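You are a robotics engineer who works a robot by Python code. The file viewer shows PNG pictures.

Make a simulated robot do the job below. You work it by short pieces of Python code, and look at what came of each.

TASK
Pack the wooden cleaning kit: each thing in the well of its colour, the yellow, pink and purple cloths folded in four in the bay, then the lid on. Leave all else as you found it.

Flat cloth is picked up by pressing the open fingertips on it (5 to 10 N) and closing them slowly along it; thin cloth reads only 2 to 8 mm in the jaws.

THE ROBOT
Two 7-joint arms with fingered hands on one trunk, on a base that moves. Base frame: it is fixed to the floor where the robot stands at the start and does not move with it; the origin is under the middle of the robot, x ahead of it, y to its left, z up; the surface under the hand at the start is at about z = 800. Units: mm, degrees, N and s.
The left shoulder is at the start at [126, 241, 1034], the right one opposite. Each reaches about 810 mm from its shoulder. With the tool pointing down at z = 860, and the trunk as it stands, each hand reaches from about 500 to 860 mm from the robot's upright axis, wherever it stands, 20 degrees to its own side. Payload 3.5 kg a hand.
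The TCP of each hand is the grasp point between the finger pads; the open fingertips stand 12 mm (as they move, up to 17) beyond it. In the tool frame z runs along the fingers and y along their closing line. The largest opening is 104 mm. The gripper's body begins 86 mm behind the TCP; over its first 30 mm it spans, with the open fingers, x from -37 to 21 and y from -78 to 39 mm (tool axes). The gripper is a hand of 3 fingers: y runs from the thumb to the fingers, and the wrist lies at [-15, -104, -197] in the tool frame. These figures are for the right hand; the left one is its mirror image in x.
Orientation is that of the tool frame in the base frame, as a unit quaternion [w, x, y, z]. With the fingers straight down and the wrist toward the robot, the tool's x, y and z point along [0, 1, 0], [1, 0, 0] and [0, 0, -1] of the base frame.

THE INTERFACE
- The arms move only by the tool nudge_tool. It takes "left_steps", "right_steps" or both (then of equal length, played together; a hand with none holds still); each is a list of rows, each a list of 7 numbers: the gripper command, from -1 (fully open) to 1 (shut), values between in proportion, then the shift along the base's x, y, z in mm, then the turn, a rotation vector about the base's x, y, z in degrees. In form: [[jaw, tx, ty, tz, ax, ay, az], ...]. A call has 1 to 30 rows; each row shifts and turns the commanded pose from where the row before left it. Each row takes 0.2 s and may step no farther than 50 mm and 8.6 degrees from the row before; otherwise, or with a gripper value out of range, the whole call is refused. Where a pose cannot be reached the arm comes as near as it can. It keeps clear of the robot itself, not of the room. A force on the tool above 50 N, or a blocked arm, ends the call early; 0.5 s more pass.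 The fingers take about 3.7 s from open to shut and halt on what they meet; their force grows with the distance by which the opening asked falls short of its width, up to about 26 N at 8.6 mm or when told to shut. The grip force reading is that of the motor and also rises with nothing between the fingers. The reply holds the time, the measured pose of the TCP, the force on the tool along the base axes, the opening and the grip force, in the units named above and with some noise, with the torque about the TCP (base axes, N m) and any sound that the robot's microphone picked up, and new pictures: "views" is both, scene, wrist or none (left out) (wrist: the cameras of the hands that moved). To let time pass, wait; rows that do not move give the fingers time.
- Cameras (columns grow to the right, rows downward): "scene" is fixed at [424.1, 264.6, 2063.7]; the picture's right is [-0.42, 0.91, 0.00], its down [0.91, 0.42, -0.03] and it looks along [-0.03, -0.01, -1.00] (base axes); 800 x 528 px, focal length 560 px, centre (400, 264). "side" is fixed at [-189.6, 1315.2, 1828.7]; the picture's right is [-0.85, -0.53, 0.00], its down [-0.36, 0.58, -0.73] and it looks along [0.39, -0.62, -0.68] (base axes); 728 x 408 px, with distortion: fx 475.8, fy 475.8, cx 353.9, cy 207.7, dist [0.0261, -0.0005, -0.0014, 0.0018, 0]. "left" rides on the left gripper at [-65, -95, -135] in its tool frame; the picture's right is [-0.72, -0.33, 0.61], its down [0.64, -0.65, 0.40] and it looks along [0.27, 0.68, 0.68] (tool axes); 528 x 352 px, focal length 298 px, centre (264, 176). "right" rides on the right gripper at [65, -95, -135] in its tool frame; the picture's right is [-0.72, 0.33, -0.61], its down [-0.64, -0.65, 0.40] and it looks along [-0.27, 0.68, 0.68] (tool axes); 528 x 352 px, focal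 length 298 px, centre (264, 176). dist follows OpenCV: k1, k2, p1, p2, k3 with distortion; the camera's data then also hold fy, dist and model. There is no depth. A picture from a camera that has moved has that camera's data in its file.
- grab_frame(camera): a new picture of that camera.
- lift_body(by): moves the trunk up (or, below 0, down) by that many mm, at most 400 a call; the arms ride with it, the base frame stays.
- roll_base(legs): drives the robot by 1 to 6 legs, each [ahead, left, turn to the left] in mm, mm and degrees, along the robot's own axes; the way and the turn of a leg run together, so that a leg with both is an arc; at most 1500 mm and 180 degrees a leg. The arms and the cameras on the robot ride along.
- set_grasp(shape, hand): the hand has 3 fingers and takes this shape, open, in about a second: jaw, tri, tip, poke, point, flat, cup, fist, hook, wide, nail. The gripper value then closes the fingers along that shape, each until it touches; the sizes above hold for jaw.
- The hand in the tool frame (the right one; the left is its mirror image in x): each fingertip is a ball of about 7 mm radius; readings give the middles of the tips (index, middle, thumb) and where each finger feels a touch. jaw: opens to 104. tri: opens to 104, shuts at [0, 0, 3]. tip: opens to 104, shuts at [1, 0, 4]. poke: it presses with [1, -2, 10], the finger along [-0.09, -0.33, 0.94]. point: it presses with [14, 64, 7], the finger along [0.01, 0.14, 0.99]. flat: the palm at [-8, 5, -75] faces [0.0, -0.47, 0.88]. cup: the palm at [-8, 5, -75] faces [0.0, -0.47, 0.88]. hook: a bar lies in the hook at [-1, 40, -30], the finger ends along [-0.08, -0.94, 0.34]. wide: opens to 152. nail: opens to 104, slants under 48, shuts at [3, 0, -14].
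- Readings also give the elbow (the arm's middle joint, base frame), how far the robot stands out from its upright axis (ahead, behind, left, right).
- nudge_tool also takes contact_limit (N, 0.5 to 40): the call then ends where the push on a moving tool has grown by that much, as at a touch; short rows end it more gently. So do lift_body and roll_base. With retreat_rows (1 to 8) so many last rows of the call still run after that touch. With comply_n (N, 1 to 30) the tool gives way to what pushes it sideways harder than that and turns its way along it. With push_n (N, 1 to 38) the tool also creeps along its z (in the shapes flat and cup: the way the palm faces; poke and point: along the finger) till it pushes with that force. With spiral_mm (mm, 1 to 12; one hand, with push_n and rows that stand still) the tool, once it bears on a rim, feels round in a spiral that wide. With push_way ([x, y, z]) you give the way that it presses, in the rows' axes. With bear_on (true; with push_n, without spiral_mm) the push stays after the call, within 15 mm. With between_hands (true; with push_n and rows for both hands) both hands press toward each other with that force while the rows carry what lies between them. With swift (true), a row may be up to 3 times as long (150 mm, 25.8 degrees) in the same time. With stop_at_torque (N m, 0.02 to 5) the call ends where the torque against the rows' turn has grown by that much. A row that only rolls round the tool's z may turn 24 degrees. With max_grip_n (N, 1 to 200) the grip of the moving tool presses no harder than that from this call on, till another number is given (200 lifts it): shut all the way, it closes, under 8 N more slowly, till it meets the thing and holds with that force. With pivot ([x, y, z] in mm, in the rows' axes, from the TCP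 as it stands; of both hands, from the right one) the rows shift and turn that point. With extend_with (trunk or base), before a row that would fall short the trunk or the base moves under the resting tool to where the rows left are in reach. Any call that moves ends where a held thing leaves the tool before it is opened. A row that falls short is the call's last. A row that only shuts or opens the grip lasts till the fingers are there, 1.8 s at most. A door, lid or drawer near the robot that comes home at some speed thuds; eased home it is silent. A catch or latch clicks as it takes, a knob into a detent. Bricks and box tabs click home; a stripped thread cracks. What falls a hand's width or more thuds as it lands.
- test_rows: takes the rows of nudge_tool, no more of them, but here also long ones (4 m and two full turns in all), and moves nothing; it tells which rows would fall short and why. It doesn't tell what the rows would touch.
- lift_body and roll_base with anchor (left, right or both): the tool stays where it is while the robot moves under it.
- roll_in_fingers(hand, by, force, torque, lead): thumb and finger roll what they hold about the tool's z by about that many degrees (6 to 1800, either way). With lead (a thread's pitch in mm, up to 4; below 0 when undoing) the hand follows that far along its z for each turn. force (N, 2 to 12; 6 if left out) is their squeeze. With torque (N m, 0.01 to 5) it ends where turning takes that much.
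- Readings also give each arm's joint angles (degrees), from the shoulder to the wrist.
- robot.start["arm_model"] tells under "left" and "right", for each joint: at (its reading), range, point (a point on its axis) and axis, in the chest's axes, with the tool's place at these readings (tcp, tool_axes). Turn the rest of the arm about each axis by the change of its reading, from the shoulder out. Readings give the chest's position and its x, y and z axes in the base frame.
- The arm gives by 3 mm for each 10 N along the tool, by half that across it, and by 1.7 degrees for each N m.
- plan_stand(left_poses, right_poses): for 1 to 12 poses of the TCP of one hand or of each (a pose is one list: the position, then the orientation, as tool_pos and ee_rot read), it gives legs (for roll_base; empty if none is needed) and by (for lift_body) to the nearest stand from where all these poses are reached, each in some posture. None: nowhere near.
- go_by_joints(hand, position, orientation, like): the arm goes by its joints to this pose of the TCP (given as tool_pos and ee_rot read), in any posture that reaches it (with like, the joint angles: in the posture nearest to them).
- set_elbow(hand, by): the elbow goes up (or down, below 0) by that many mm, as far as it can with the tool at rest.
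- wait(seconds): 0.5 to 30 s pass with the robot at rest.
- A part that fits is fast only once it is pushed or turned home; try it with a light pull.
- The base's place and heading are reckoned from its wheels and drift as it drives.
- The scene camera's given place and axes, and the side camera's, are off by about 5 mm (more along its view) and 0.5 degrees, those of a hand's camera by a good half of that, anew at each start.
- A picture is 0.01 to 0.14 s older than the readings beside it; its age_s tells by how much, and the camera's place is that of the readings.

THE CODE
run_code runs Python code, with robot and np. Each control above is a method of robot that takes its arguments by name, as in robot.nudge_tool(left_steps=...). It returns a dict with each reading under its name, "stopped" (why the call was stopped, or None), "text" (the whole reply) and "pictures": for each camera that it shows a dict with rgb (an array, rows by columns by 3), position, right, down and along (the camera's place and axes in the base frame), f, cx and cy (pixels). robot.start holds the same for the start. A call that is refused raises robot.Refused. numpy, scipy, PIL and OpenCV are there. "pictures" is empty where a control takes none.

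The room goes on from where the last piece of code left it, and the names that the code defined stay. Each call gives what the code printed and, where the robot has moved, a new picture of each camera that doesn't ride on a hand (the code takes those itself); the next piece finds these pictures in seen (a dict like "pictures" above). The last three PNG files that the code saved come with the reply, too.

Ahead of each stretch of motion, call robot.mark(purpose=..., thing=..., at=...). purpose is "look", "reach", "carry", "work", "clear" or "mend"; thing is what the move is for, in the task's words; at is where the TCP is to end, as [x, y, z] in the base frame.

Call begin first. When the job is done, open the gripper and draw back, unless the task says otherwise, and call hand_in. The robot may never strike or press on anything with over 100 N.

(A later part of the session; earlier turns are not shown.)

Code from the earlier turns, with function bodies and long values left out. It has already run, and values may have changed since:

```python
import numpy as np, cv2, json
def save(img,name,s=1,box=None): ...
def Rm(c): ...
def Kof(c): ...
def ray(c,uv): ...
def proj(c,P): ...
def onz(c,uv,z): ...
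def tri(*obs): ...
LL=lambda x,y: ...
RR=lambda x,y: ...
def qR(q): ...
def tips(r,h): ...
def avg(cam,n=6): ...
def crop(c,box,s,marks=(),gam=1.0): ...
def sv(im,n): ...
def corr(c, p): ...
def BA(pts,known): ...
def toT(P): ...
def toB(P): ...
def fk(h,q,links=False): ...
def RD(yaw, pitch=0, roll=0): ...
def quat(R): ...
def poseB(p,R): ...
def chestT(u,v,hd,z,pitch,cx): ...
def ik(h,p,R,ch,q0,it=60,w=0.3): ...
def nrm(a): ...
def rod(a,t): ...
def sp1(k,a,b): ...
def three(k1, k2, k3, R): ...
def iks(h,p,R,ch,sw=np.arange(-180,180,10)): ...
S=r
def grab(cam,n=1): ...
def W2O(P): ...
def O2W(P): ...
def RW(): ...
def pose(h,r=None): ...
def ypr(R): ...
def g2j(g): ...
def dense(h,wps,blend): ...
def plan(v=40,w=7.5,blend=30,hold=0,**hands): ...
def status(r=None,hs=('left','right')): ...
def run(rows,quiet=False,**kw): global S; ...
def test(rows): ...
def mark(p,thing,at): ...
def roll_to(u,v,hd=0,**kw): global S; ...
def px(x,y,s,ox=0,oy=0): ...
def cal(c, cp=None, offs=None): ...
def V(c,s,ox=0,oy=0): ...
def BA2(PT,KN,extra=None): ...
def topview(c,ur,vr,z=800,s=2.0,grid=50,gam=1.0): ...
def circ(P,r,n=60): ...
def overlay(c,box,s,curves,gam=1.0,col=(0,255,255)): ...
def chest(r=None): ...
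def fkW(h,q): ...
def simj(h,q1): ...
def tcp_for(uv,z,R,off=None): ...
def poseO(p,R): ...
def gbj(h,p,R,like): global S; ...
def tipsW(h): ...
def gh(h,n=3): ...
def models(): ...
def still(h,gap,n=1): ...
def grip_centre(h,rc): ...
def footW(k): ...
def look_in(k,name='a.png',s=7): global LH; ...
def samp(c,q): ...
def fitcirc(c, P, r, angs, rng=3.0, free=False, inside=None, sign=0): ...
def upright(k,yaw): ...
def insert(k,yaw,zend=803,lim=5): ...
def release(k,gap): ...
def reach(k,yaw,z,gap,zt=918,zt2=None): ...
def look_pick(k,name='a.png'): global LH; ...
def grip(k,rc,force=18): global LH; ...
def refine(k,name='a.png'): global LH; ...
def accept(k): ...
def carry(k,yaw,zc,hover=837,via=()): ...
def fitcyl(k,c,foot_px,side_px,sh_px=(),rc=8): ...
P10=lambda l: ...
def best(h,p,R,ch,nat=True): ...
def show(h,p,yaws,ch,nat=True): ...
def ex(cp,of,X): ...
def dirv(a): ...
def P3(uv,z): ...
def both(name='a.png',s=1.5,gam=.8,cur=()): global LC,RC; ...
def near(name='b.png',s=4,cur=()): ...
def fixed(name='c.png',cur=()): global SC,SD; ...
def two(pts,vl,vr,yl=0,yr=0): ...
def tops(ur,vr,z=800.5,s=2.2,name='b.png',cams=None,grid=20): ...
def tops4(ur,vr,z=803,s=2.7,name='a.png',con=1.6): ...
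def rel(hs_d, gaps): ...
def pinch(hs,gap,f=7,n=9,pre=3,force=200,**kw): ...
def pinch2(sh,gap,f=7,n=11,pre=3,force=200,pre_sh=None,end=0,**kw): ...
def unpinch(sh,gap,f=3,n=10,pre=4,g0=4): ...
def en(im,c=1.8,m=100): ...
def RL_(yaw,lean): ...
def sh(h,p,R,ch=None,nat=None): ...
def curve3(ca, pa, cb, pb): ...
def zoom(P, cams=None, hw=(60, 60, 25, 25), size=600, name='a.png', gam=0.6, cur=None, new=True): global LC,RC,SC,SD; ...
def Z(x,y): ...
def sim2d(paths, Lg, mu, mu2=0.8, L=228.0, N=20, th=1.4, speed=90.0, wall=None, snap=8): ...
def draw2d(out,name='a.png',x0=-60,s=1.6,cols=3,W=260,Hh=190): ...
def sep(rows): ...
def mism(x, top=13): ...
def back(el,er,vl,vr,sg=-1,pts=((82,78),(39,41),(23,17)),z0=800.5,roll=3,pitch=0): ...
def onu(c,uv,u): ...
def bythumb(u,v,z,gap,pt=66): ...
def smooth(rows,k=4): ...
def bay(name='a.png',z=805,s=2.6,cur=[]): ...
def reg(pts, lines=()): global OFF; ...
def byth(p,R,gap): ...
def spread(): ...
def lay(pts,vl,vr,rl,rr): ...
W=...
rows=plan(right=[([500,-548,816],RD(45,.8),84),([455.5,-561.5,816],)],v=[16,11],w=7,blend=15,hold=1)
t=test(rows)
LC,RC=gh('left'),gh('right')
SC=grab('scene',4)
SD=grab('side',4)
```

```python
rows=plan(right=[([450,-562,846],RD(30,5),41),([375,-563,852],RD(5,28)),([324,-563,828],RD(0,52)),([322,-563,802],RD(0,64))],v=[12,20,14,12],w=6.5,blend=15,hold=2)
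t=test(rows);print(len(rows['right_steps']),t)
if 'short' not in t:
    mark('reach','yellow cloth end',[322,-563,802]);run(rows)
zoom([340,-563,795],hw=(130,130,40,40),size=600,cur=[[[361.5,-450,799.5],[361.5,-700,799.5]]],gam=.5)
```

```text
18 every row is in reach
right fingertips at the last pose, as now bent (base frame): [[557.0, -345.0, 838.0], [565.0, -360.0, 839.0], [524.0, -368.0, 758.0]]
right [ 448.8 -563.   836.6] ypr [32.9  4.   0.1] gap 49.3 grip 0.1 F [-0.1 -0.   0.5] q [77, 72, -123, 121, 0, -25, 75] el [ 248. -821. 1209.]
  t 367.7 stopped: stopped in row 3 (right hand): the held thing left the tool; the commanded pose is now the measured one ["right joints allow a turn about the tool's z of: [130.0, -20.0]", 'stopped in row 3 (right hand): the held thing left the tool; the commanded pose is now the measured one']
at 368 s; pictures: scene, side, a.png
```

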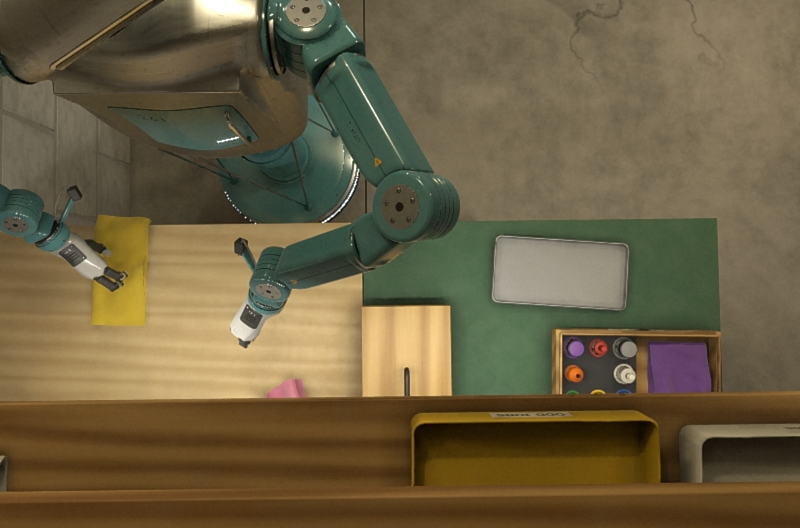

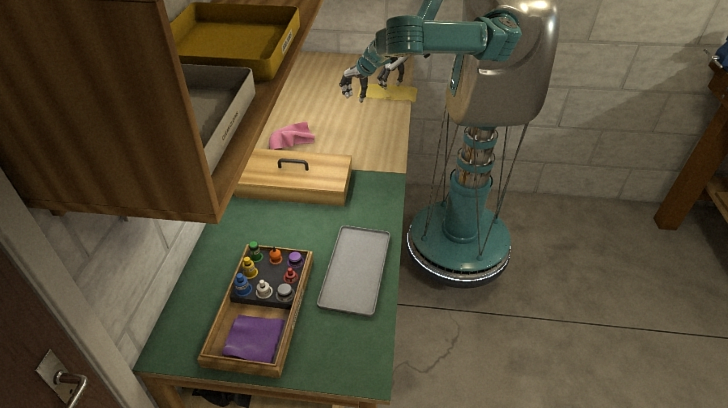

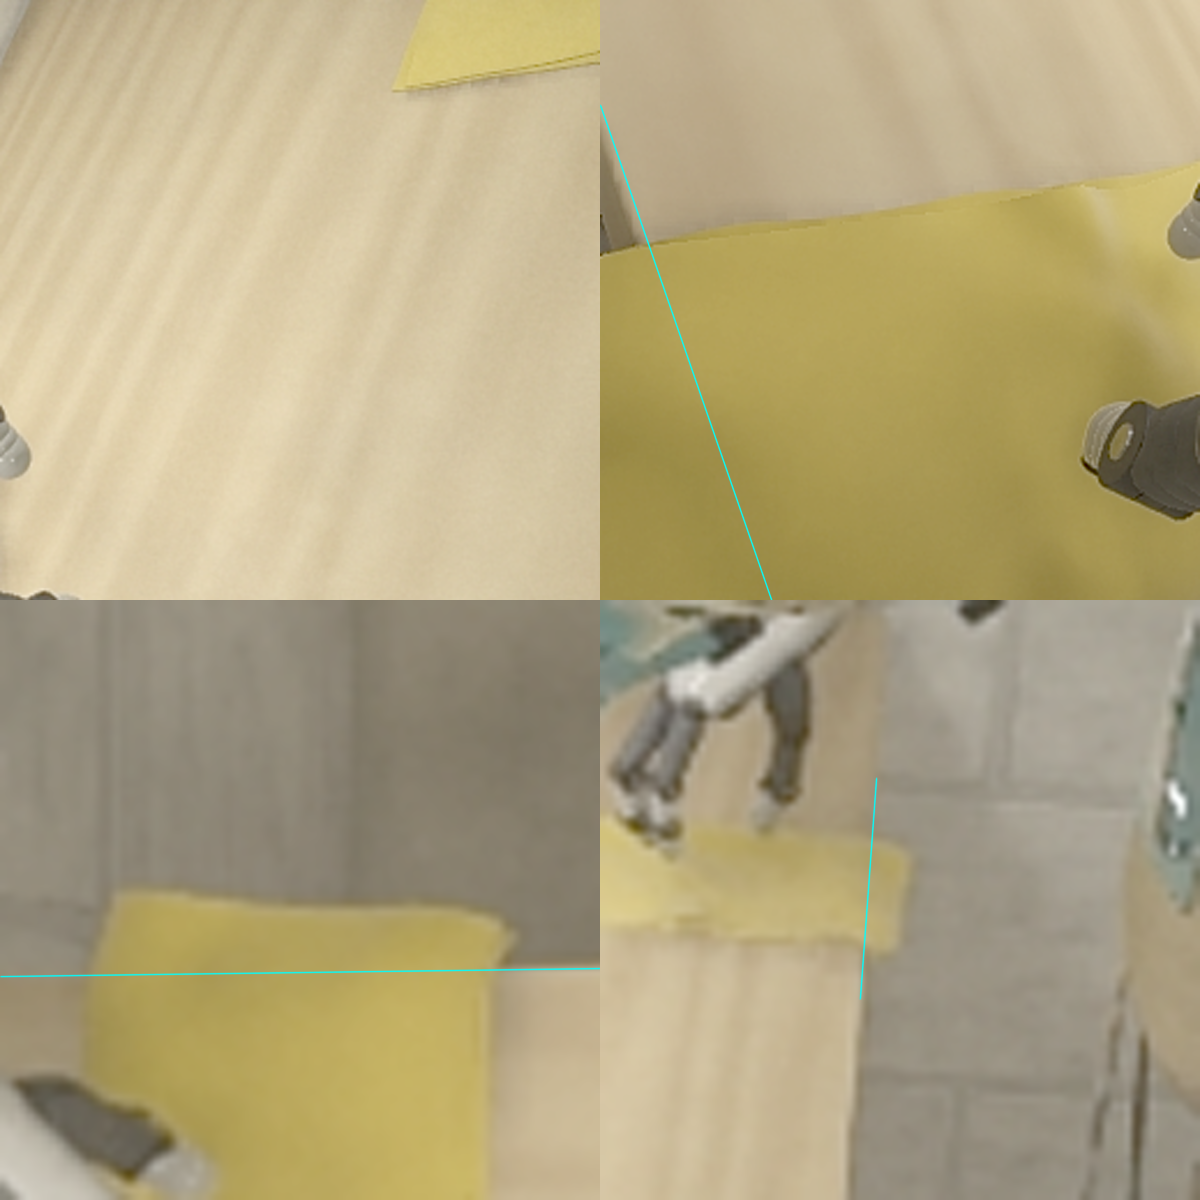

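```python
rows=plan(right=[([435,-563,848],RD(24,9),41),([375,-563,852],RD(5,28)),([324,-563,828],RD(0,52)),([322,-563,802],RD(0,64))],v=[14,20,14,12],w=6.5,blend=15,hold=2)
t=test(rows);print(len(rows['right_steps']),t)
if 'short' not in t:
    mark('reach','yellow cloth end',[322,-563,802]);run(rows)
zoom([340,-563,795],cams=None,hw=(130,130,40,40),size=600,cur=[[[361.5,-450,799.5],[361.5,-700,799.5]]],gam=.5)
```

```text
15 every row is in reach
right fingertips at the last pose, as now bent (base frame): [[551.0, -346.0, 826.0], [560.0, -361.0, 830.0], [529.0, -364.0, 773.0]]
right [ 322.2 -562.6  802.3] ypr [-0.3 64.2  0.7] gap 41.0 grip 0.0 F [2.4 0.7 2.7] q [7, 44, -101, 84, -95, -108, 139] el [ 144. -731. 1025.]
  t 371.1 stopped: None ['left_mean force: [1.04, 0.35, 0.11]', 'right_mean force: [2.02, 1.78, 2.4]', "right joints allow a turn about the tool's z of: [50.0, -230.0]"]
at 371 s; pictures: scene, side, a.png
```

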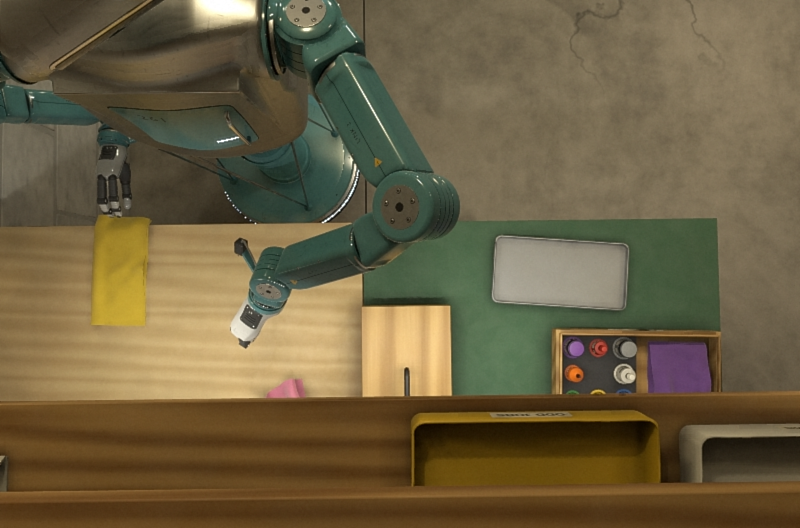

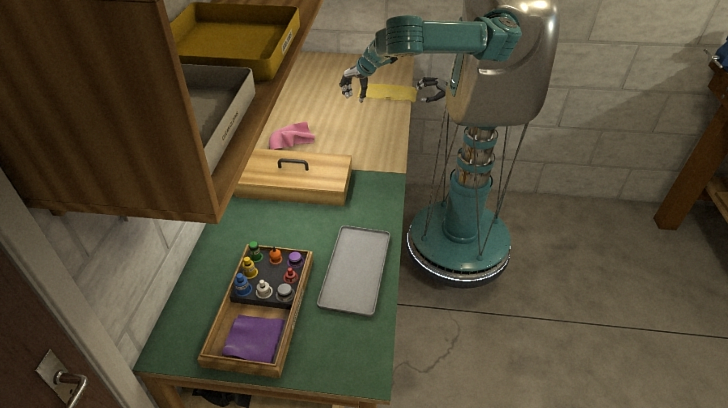

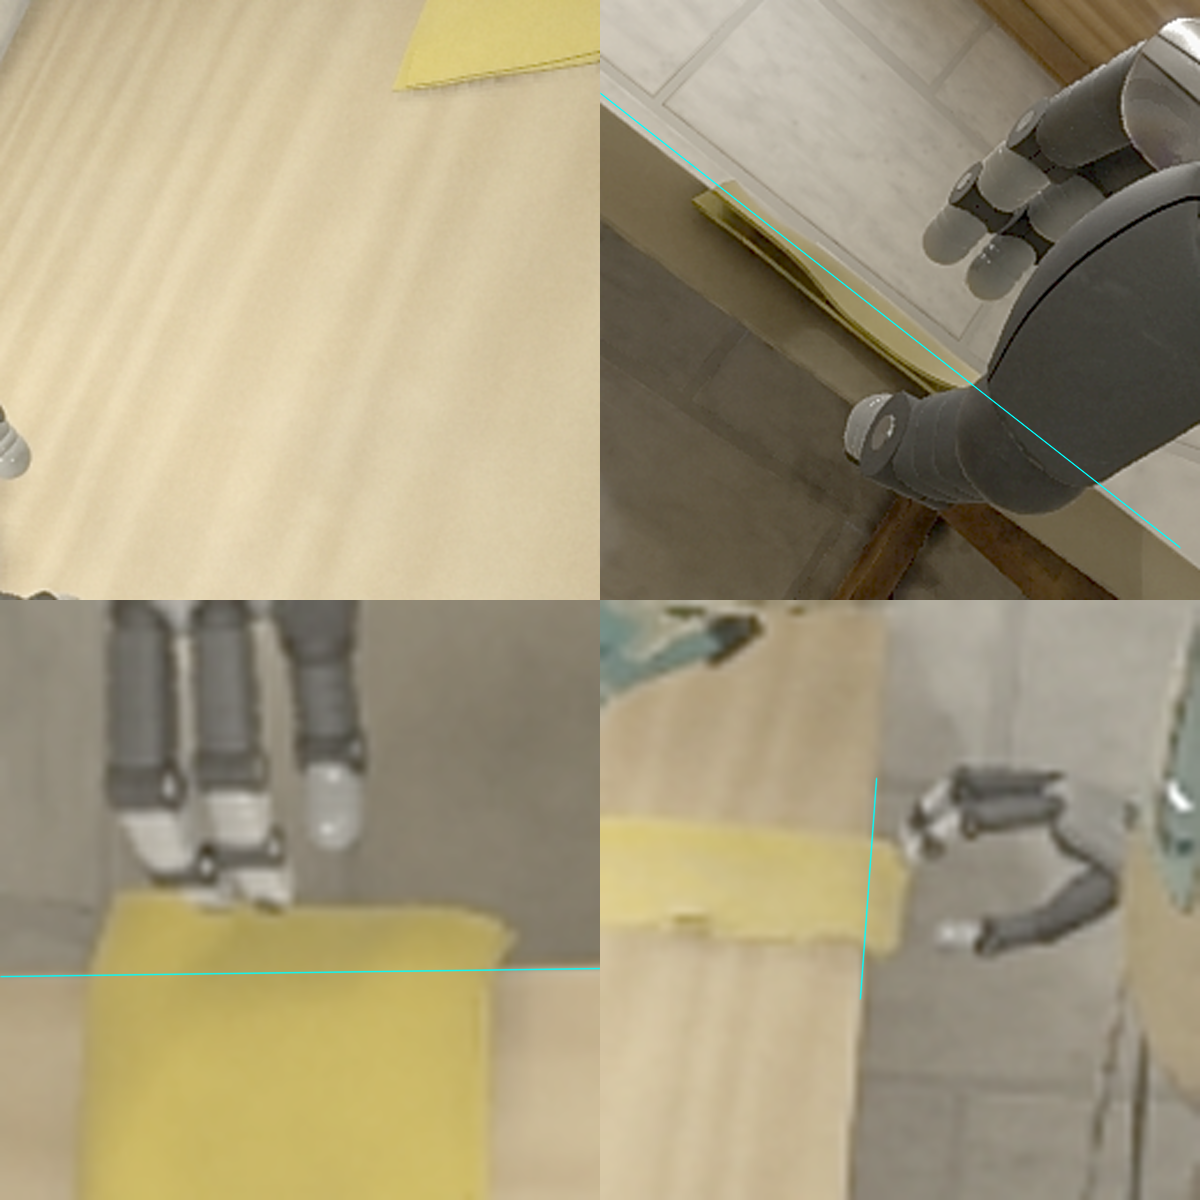

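```python
rows=plan(right=[bythumb(352.5,-566,782,32,65),bythumb(352.5,-566,793,20,65),bythumb(353,-566,799,8,65)],v=[11,5,3],blend=4)
rows['right_steps']+=[[1.,0,0,0,0,0,0]]*2
t=test(rows);print(len(rows['right_steps']),t)
if 'short' not in t:
    mark('work','yellow cloth end',[356,-566,811]);run(rows,max_grip_n=18);print(S['right_fingertips'])
rows=smooth(plan(right=[([362,-566,830],RD(0,58)),([412,-560,868],RD(0,24)),([497,-535,945],RD(0,2)),([575,-470,1070],RD(0,0)),([575,-450,1125],RD(0,0))],v=[10,18,22,22,20],w=6.5,blend=25),3)
t=test(rows);print(len(rows['right_steps']),t)
zoom([340,-563,795],hw=(130,130,40,40),size=500,cur=[],gam=.5)
```

```text
9 every row is in reach
right fingertips at the last pose, as now bent (base frame): [[581.0, -335.0, 835.0], [589.0, -350.0, 835.0], [562.0, -352.0, 785.0]]
right [ 355.6 -566.5  811.5] ypr [ 0.1 64.7 -0.2] gap 10.4 grip 18.0 F [2.4 0.1 2.9] q [5, 46, -92, 87, -98, -100, 139] el [ 140. -739. 1032.]
  t 373.5 stopped: None ['left_mean force: [0.67, -0.36, 0.02]', 'right_mean force: [2.07, 1.59, 2.65]', 'right_touch: [-, -, [4.4, -8.2, 8.9]]', "right joints allow a turn about the tool's z of: [50.0, -120.0]"]
[[7.4, 9.2, 3.4], [-10.7, 10.4, 2.5], [0.7, -5.5, 0.1]]
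27 every row is in reach
right fingertips at the last pose, as now bent (base frame): [[720.0, -136.0, 1122.0], [729.0, -151.0, 1123.0], [710.0, -147.0, 1124.0]]
at 374 s; pictures: scene, side, a.png
```

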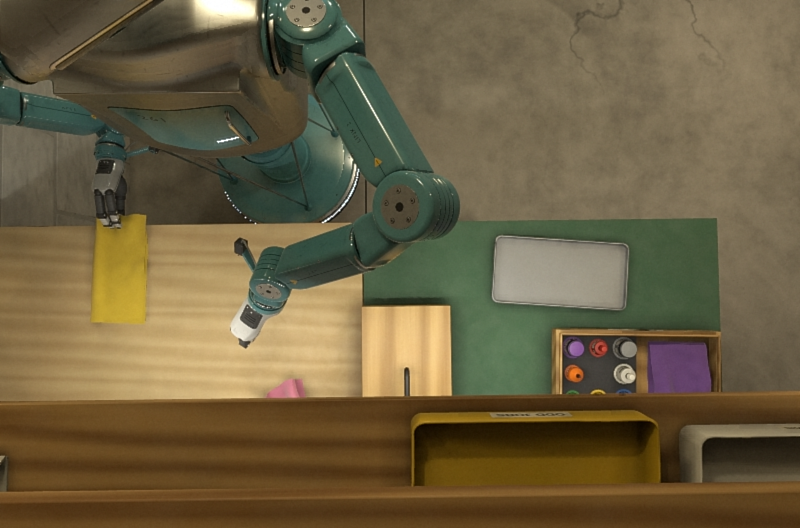

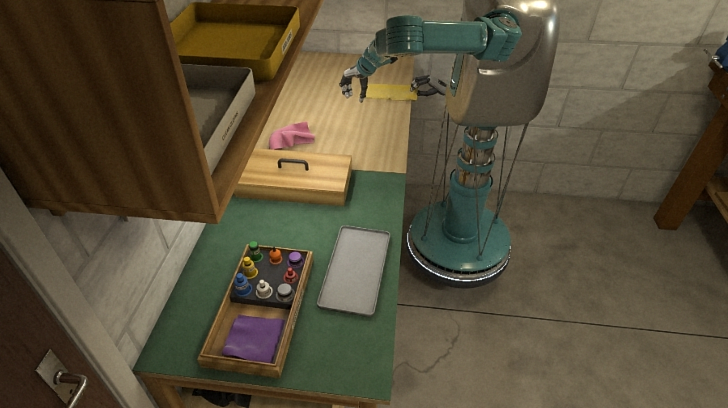

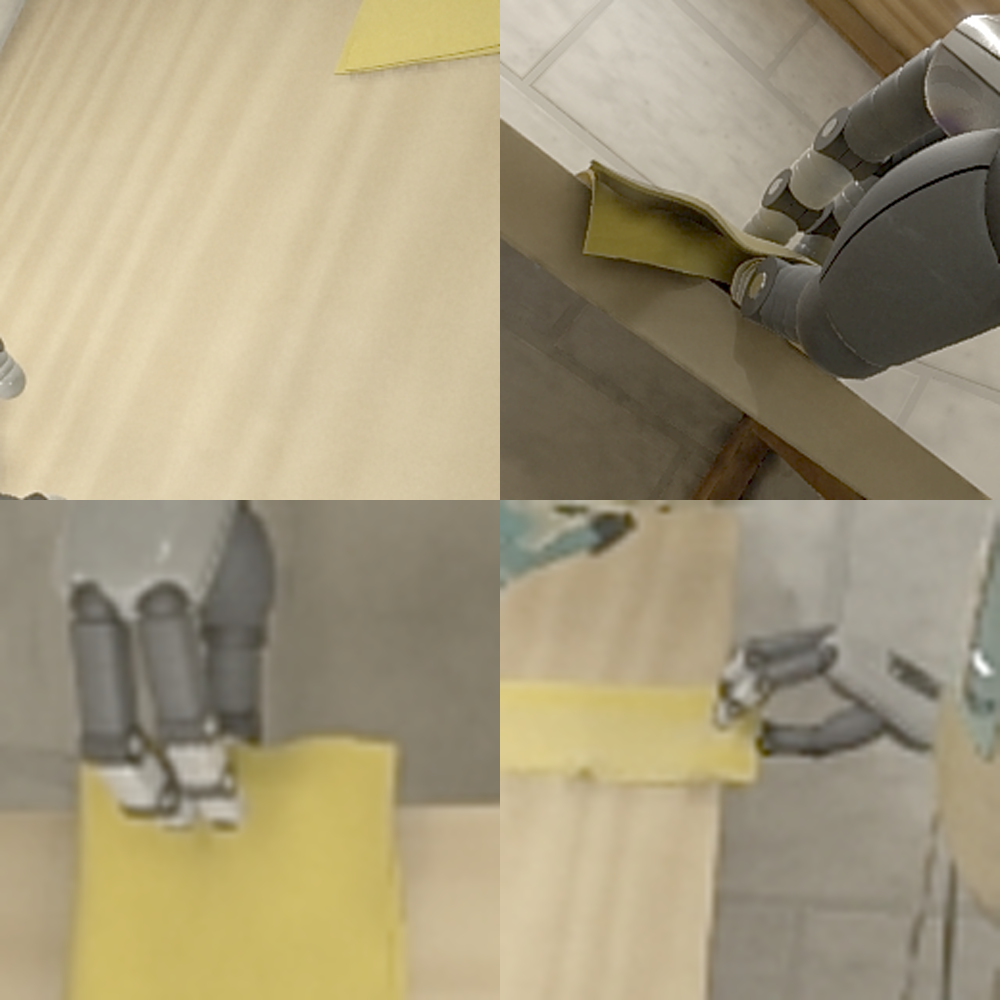

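```python
RC=gh('right',8);sv(np.hstack([overlay(RC,(130,150,330,310),6,list(tipsW('right')),gam=.45)]),'a.png');print(tipsW('right'))
SC=grab('scene',8);sv(topview(SC,(320,400),(-640,-490),z=803,s=6,grid=10,gam=.8),'b.png')
```

```text
[[ 362.6 -559.1  818.3]
 [ 362.3 -577.2  819.8]
 [ 353.3 -565.9  806.5]]
at 374 s; pictures: a.png, b.png
```

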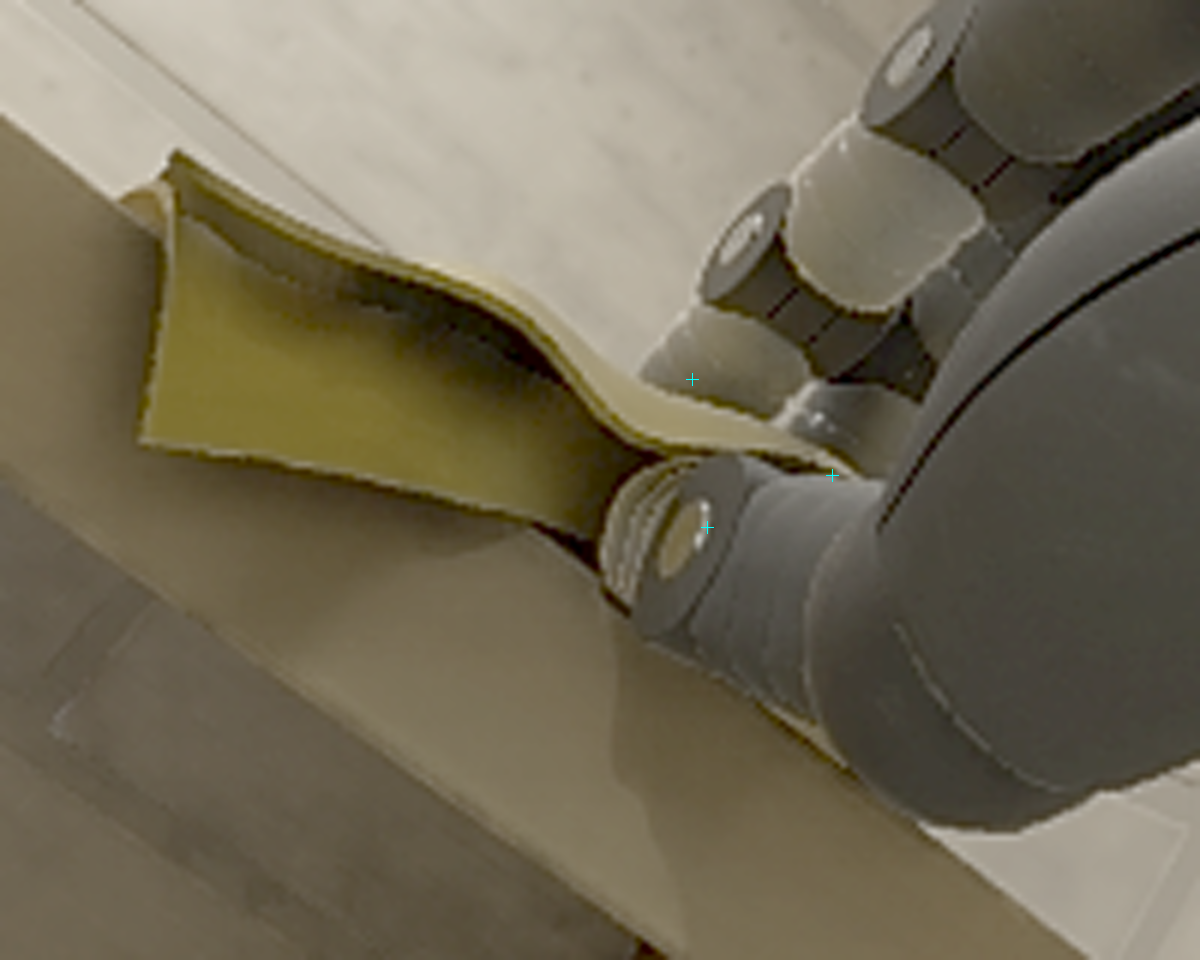

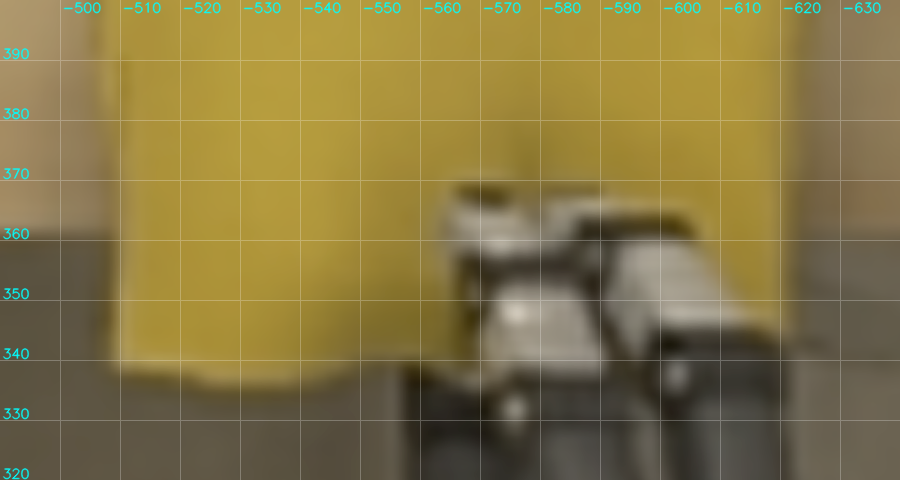

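```python
rows=plan(right=[bythumb(349,-566,800,20,65),bythumb(326,-566,794,32,65),bythumb(324,-566,768,40,65)],v=[3,8,9],blend=4,hold=2)
t=test(rows);print(len(rows['right_steps']),t)
if 'short' not in t:
    mark('mend','yellow cloth end',[334,-566,795]);run(rows)
RC=gh('right',8);sv(overlay(RC,(110,130,330,310),5.5,[],gam=.45),'a.png');print(tipsW('right'))
SC=grab('scene',8);sv(topview(SC,(320,620),(-660,-470),z=801,s=3,grid=20,gam=.8),'b.png')
```

```text
11 every row is in reach
right fingertips at the last pose, as now bent (base frame): [[553.0, -348.0, 802.0], [560.0, -363.0, 802.0], [548.0, -356.0, 790.0]]
right [ 332.9 -565.6  794.7] ypr [ 0.2 65.1 -0.5] gap 39.2 grip 0.1 F [3.1 0.6 2.6] q [0, 43, -88, 80, -101, -102, 142] el [ 121. -727. 1021.]
  t 376.3 stopped: None ['left_mean force: [0.4, -0.29, -0.31]', 'right_mean force: [2.31, 1.81, 2.36]', "right joints allow a turn about the tool's z of: [40.0, -120.0]"]
[[ 347.5 -559.8  816.8]
 [ 347.4 -576.6  817.5]
 [ 324.3 -566.1  767.4]]
at 376 s; pictures: scene, side, a.png, b.png
```

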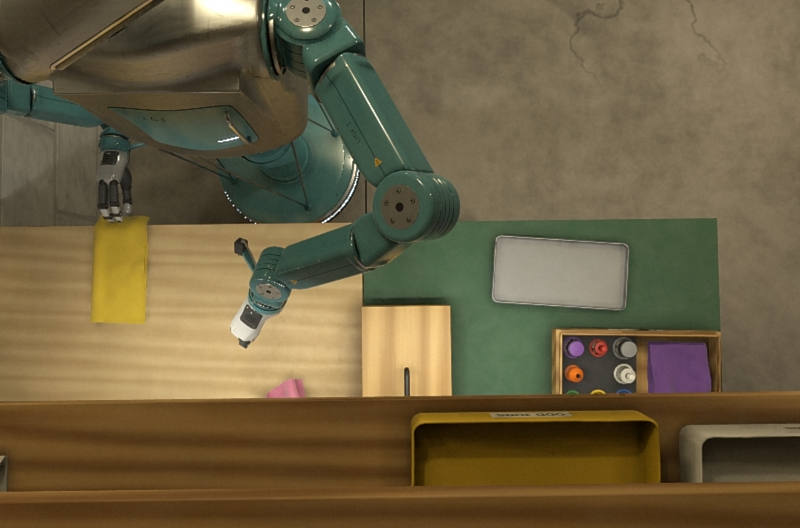

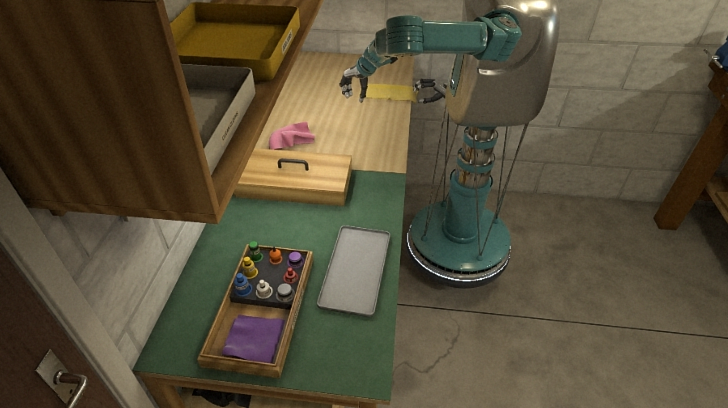

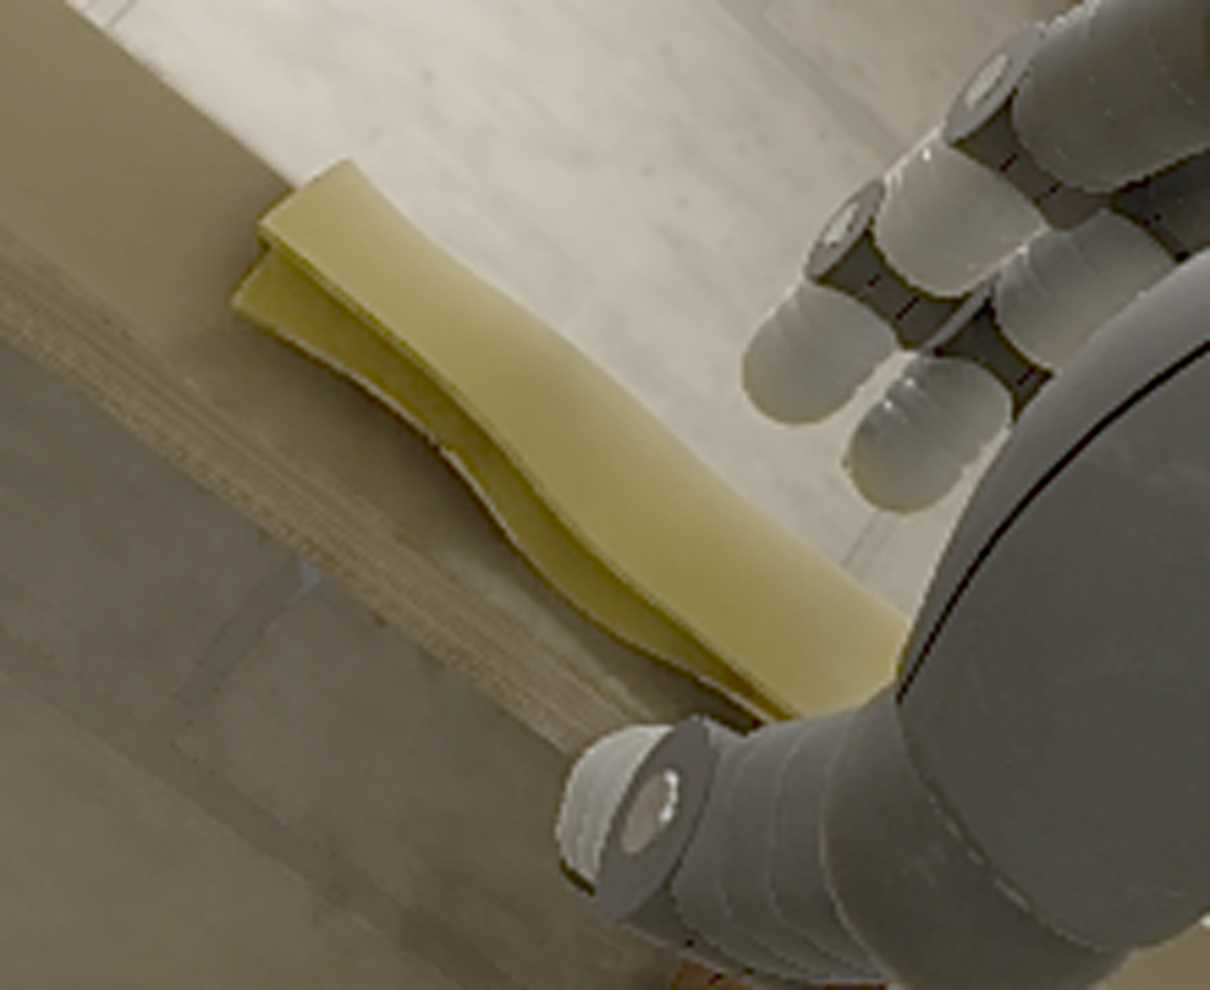

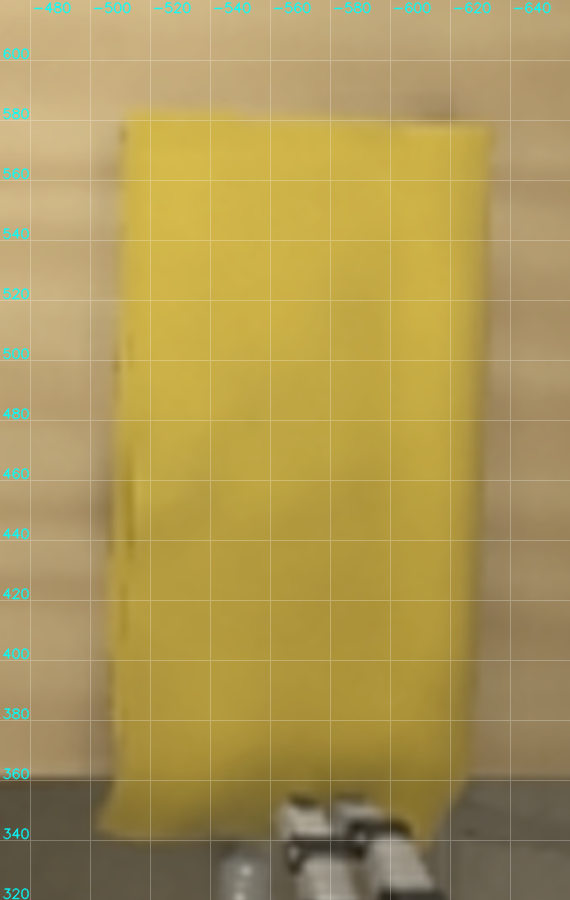

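```python
r=V(cal(RC),5.5,110,130);print([onu(*r(*q),345).round(1).tolist() for q in[(600,630),(700,682),(755,720)]])
rows=plan(right=[bythumb(351.5,-566,766,40,65),bythumb(350.5,-566,776,36,65),bythumb(344,-566,788,28,65),bythumb(346,-566,792,23,65),bythumb(351.5,-566,793,18,65)],v=[10,6,6,4,4],blend=3,hold=1)
t=test(rows);print(len(rows['right_steps']),t)
if 'short' not in t:
    mark('mend','yellow cloth end',[355,-566,809]);run(rows)
RC=gh('right',4);sv(overlay(RC,(110,130,330,310),4,[],gam=.45),'a.png')
```

```text
[[345.0, -557.9, 778.3], [345.0, -570.6, 780.3], [345.0, -578.5, 780.7]]
10 every row is in reach
right fingertips at the last pose, as now bent (base frame): [[582.0, -335.0, 833.0], [589.0, -350.0, 833.0], [563.0, -351.0, 783.0]]
right [ 355.4 -566.1  810. ] ypr [ 0.2 65.  -0.4] gap 17.3 grip 5.7 F [-0.2  0.3  1.9] q [2, 46, -87, 86, -100, -98, 139] el [ 130. -738. 1030.]
  t 378.8 stopped: None ['right_touch: [-, -, [3.7, -9.3, 8.6]]', "right joints allow a turn about the tool's z of: [50.0, -110.0]"]
at 379 s; pictures: scene, side, a.png
```

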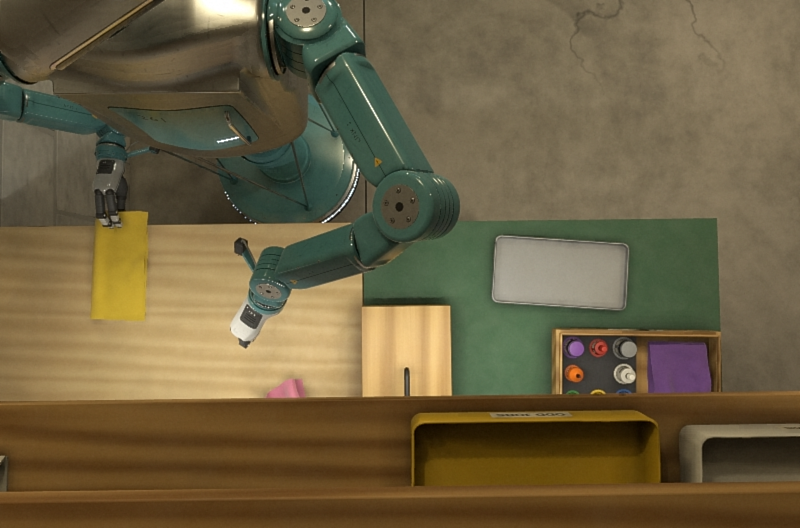

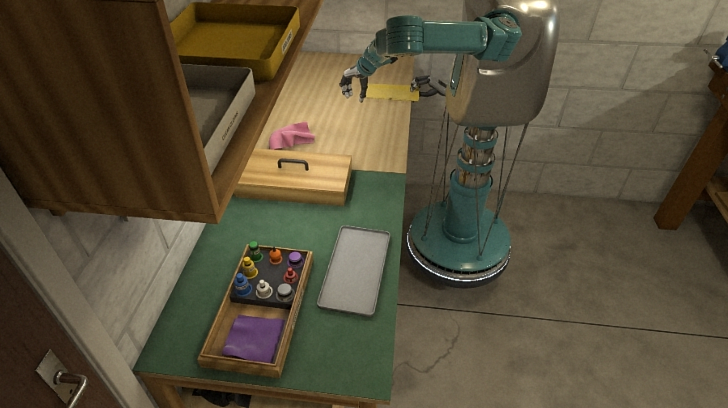

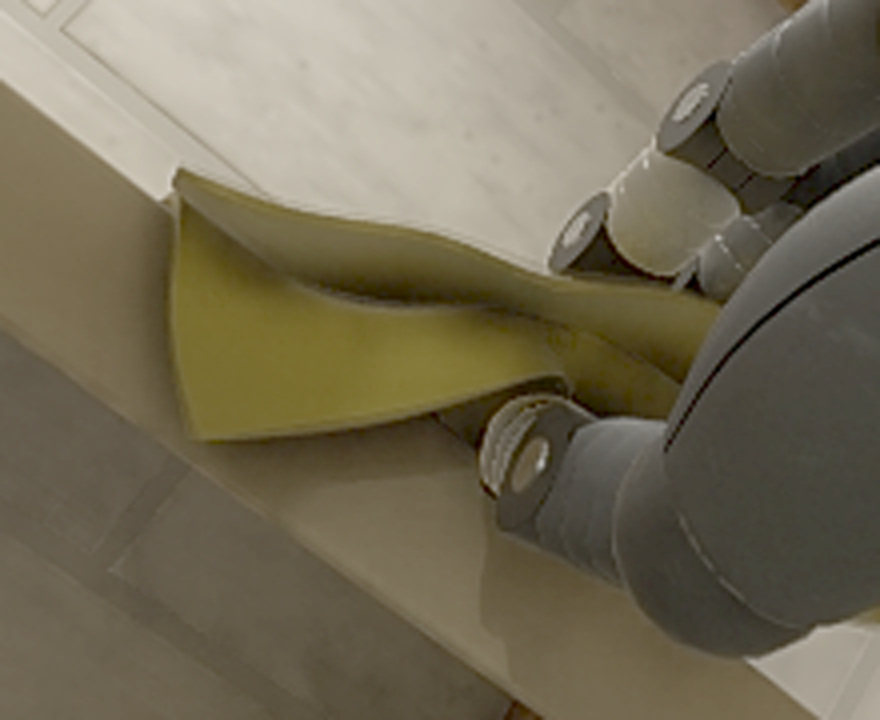

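```python
RC=gh('right',10);im=crop(RC,(200,180,320,280),10,gam=.45).astype(float);sv(np.clip((im-110)*2.2+128,0,255).astype(np.uint8),'a.png');print(tipsW('right'),S['right_fingertips'])
SC=grab('scene',10);SD=grab('side',10);sv(np.hstack([topview(SC,(310,400),(-640,-490),z=803,s=5,grid=10,gam=.8),cv2.resize(crop(SD,(395,70,440,110),12,gam=.7),(506,450))]),'b.png')
```

```text
[[ 359.3 -559.9  816.8]
 [ 362.7 -577.3  819.9]
 [ 352.6 -565.3  803.8]] [[6.2, 7.8, 0.6], [-11.2, 12.0, 2.4], [0.9, -6.8, 0.0]]
at 380 s; pictures: a.png, b.png
```

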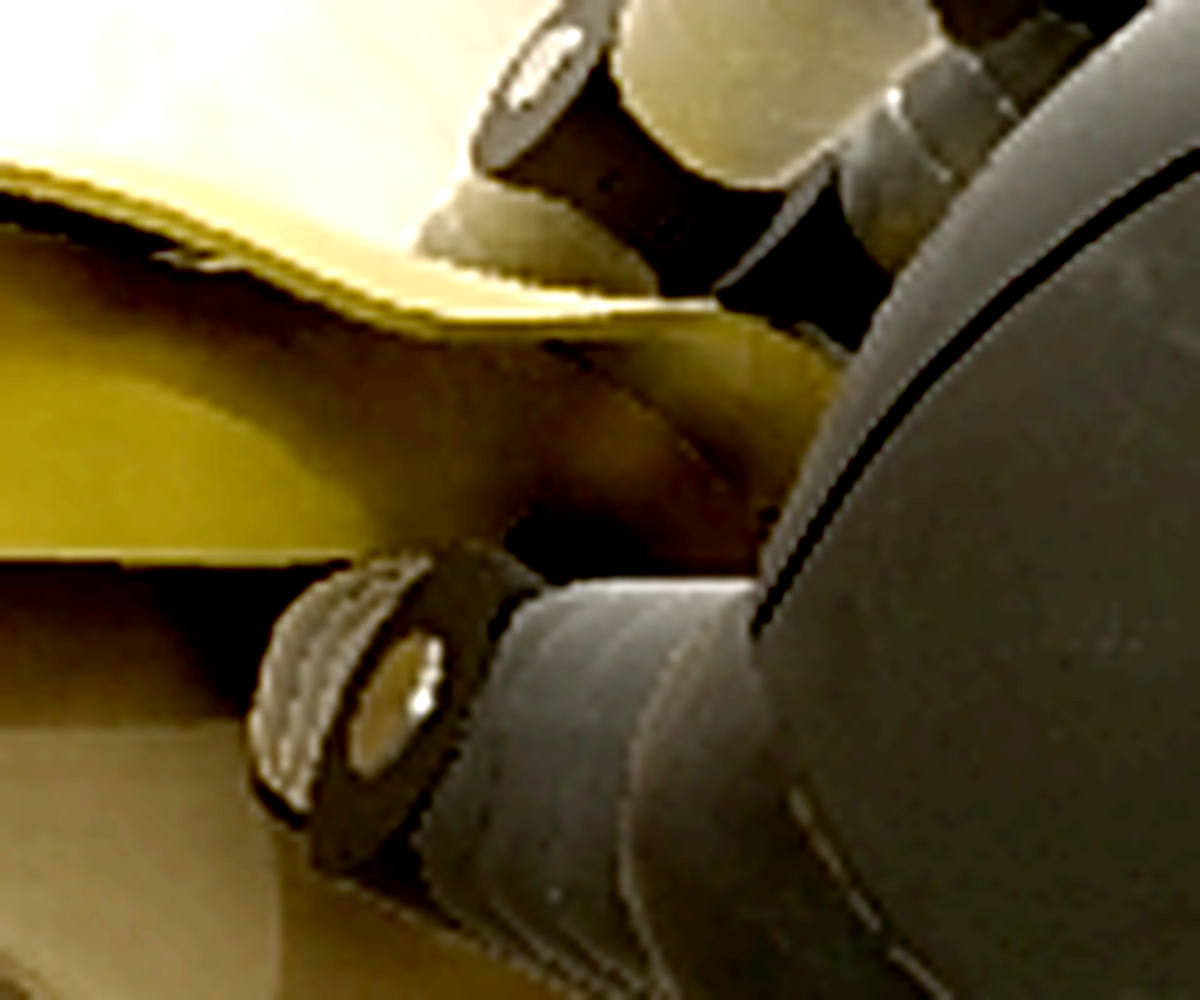

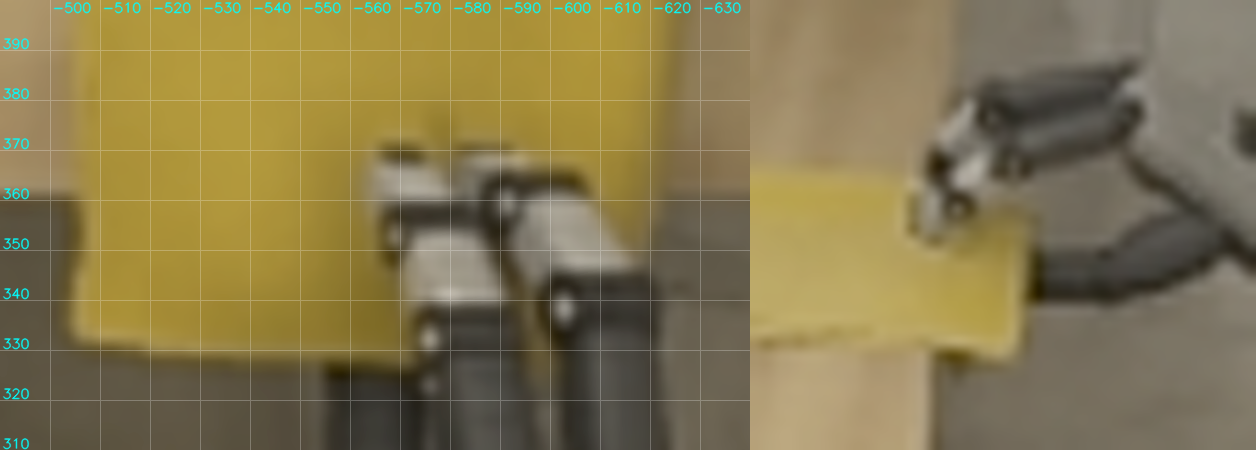

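```python
import inspect
status()
```

```text
left [ 559.6 -210.2  974.9] ypr [-35.3   0.3  -0.2] gap 38.2 grip 0.0 F [ 0.3 -0.7 -0.3] q [112, 33, -129, 115, 48, -35, 72] el [ 399.   85. 1320.]
right [ 355.4 -566.1  810. ] ypr [ 0.2 65.  -0.4] gap 17.3 grip 5.7 F [-0.2  0.3  1.9] q [2, 46, -87, 86, -100, -98, 139] el [ 130. -738. 1030.]
  t 378.8 stopped: None ['right_touch: [-, -, [3.7, -9.3, 8.6]]', "right joints allow a turn about the tool's z of: [50.0, -110.0]"]
at 380 s; pictures: none, as the robot has not moved
```

```python
zoom((355,-566,795),hw=(60,110,35,35),size=600,name='a.png')
sv(overlay(RC,(0,0,528,352),2.4,[],gam=.7),'b.png')
print(tipsW('right'))
```

```text
[[ 359.3 -559.9  816.8]
 [ 362.7 -577.3  819.9]
 [ 352.6 -565.3  803.8]]
at 380 s; pictures: a.png, b.png
```

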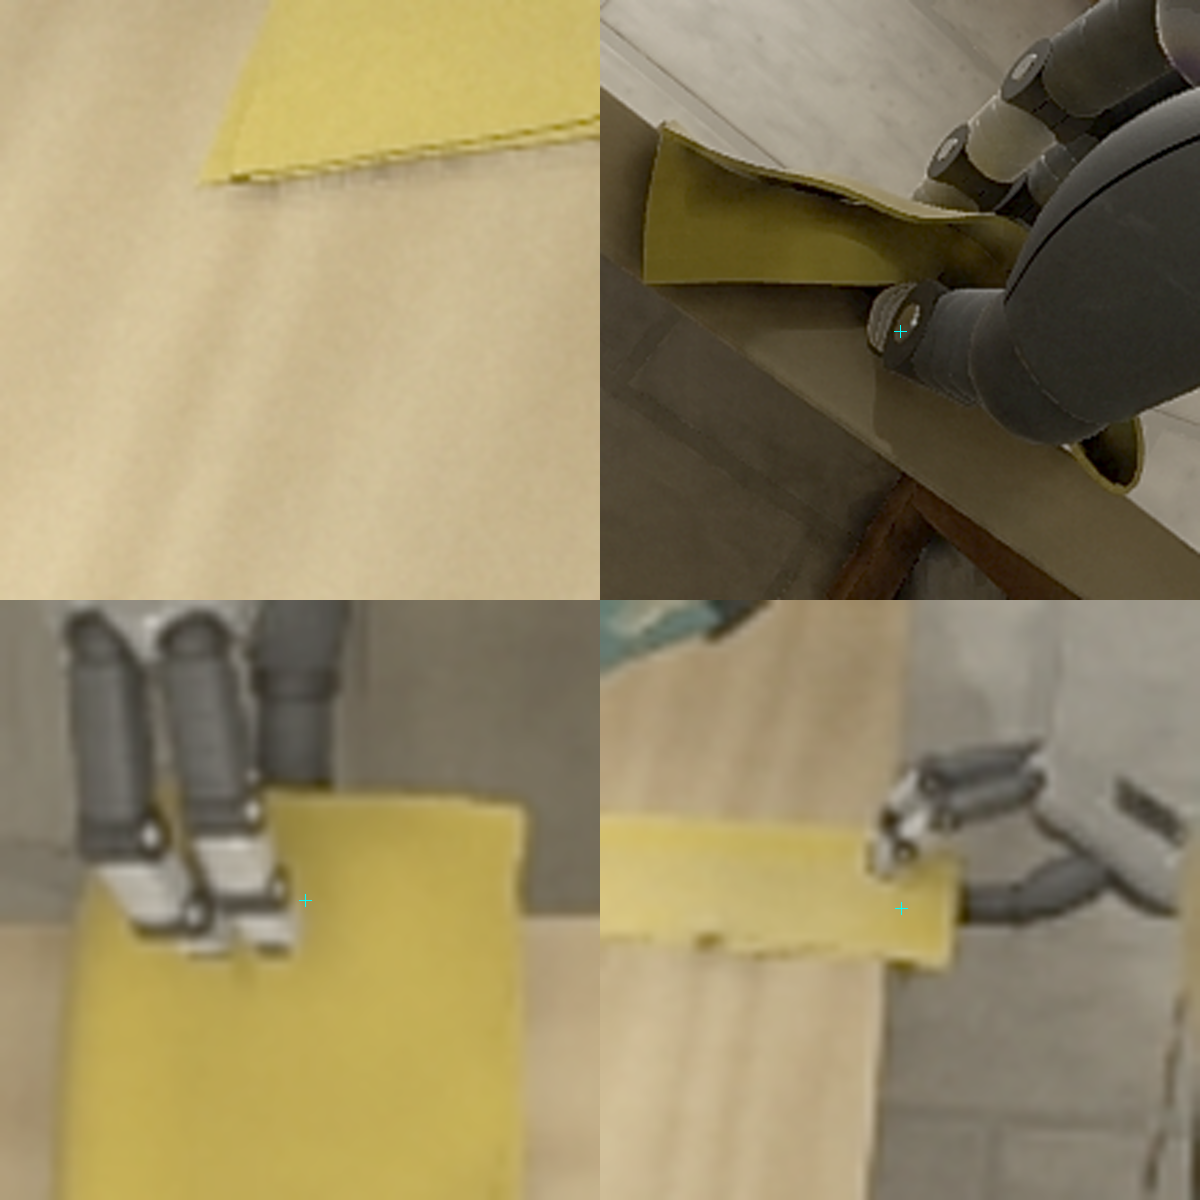

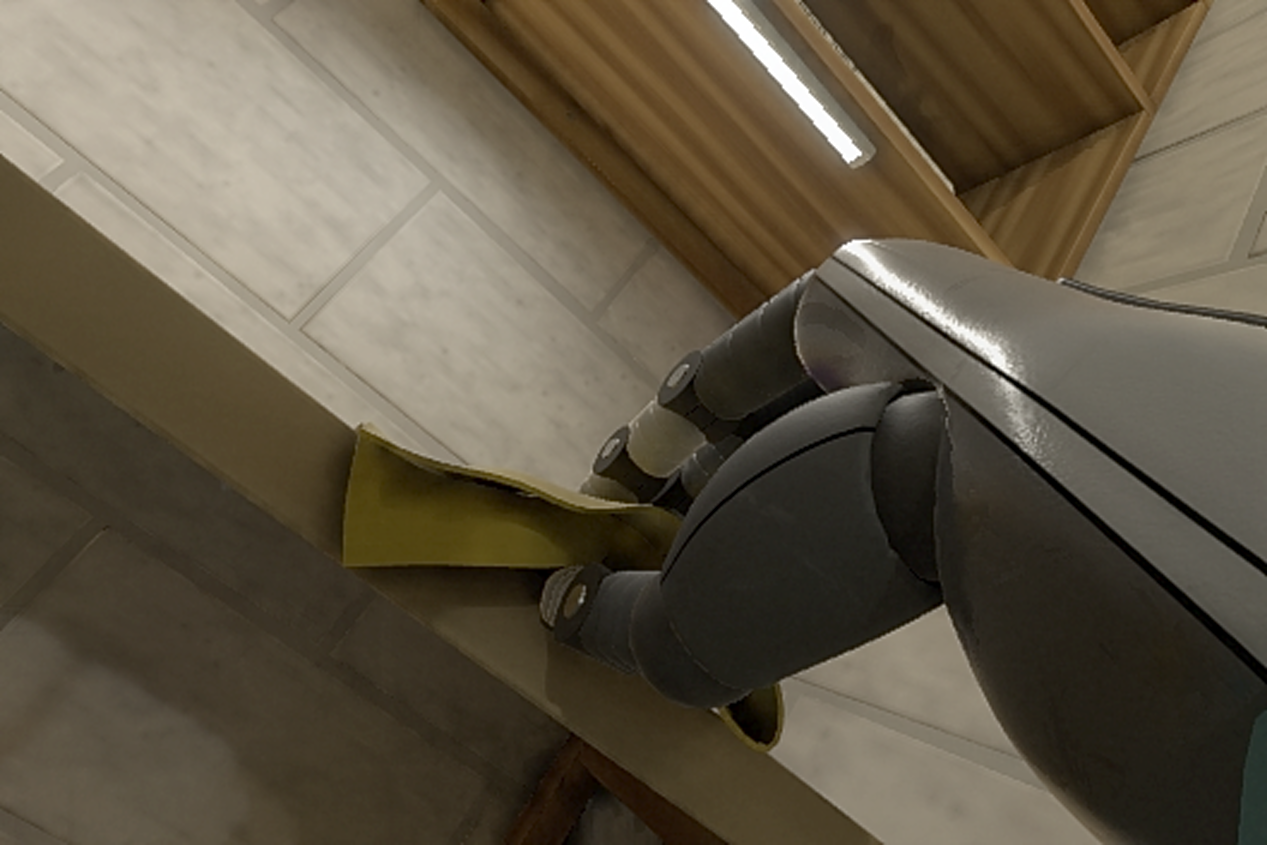

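```python
RC=gh('right',6);c=cal(RC)
box=(130,160,340,320);s=6
im=crop(RC,box,s,gam=.5)
for t,col in zip(tipsW('right'),[(255,0,0),(0,255,0),(0,255,255)]):
    q=(proj(c,t)-box[:2])*s; d=(t-c['position'])@c['along'] if 'position' in c else 200
    cv2.circle(im,(int(q[0]),int(q[1])),int(7*298/d*s),col,1)
for v in range(-640,-480,10):
    for z in (799.5,773):
        q=(proj(c,np.array([361.5,v,z]))-box[:2])*s; cv2.circle(im,(int(q[0]),int(q[1])),2,(255,0,255),-1)
sv(im,'a.png');print(c['position'],c.keys())
```

```text
[ 196.4 -504.4  780.3] dict_keys(['position', 'right', 'down', 'along', 'f', 'cx', 'cy', 'age_s', 'rgb', 'name', 'stop'])
at 380 s; pictures: a.png
```

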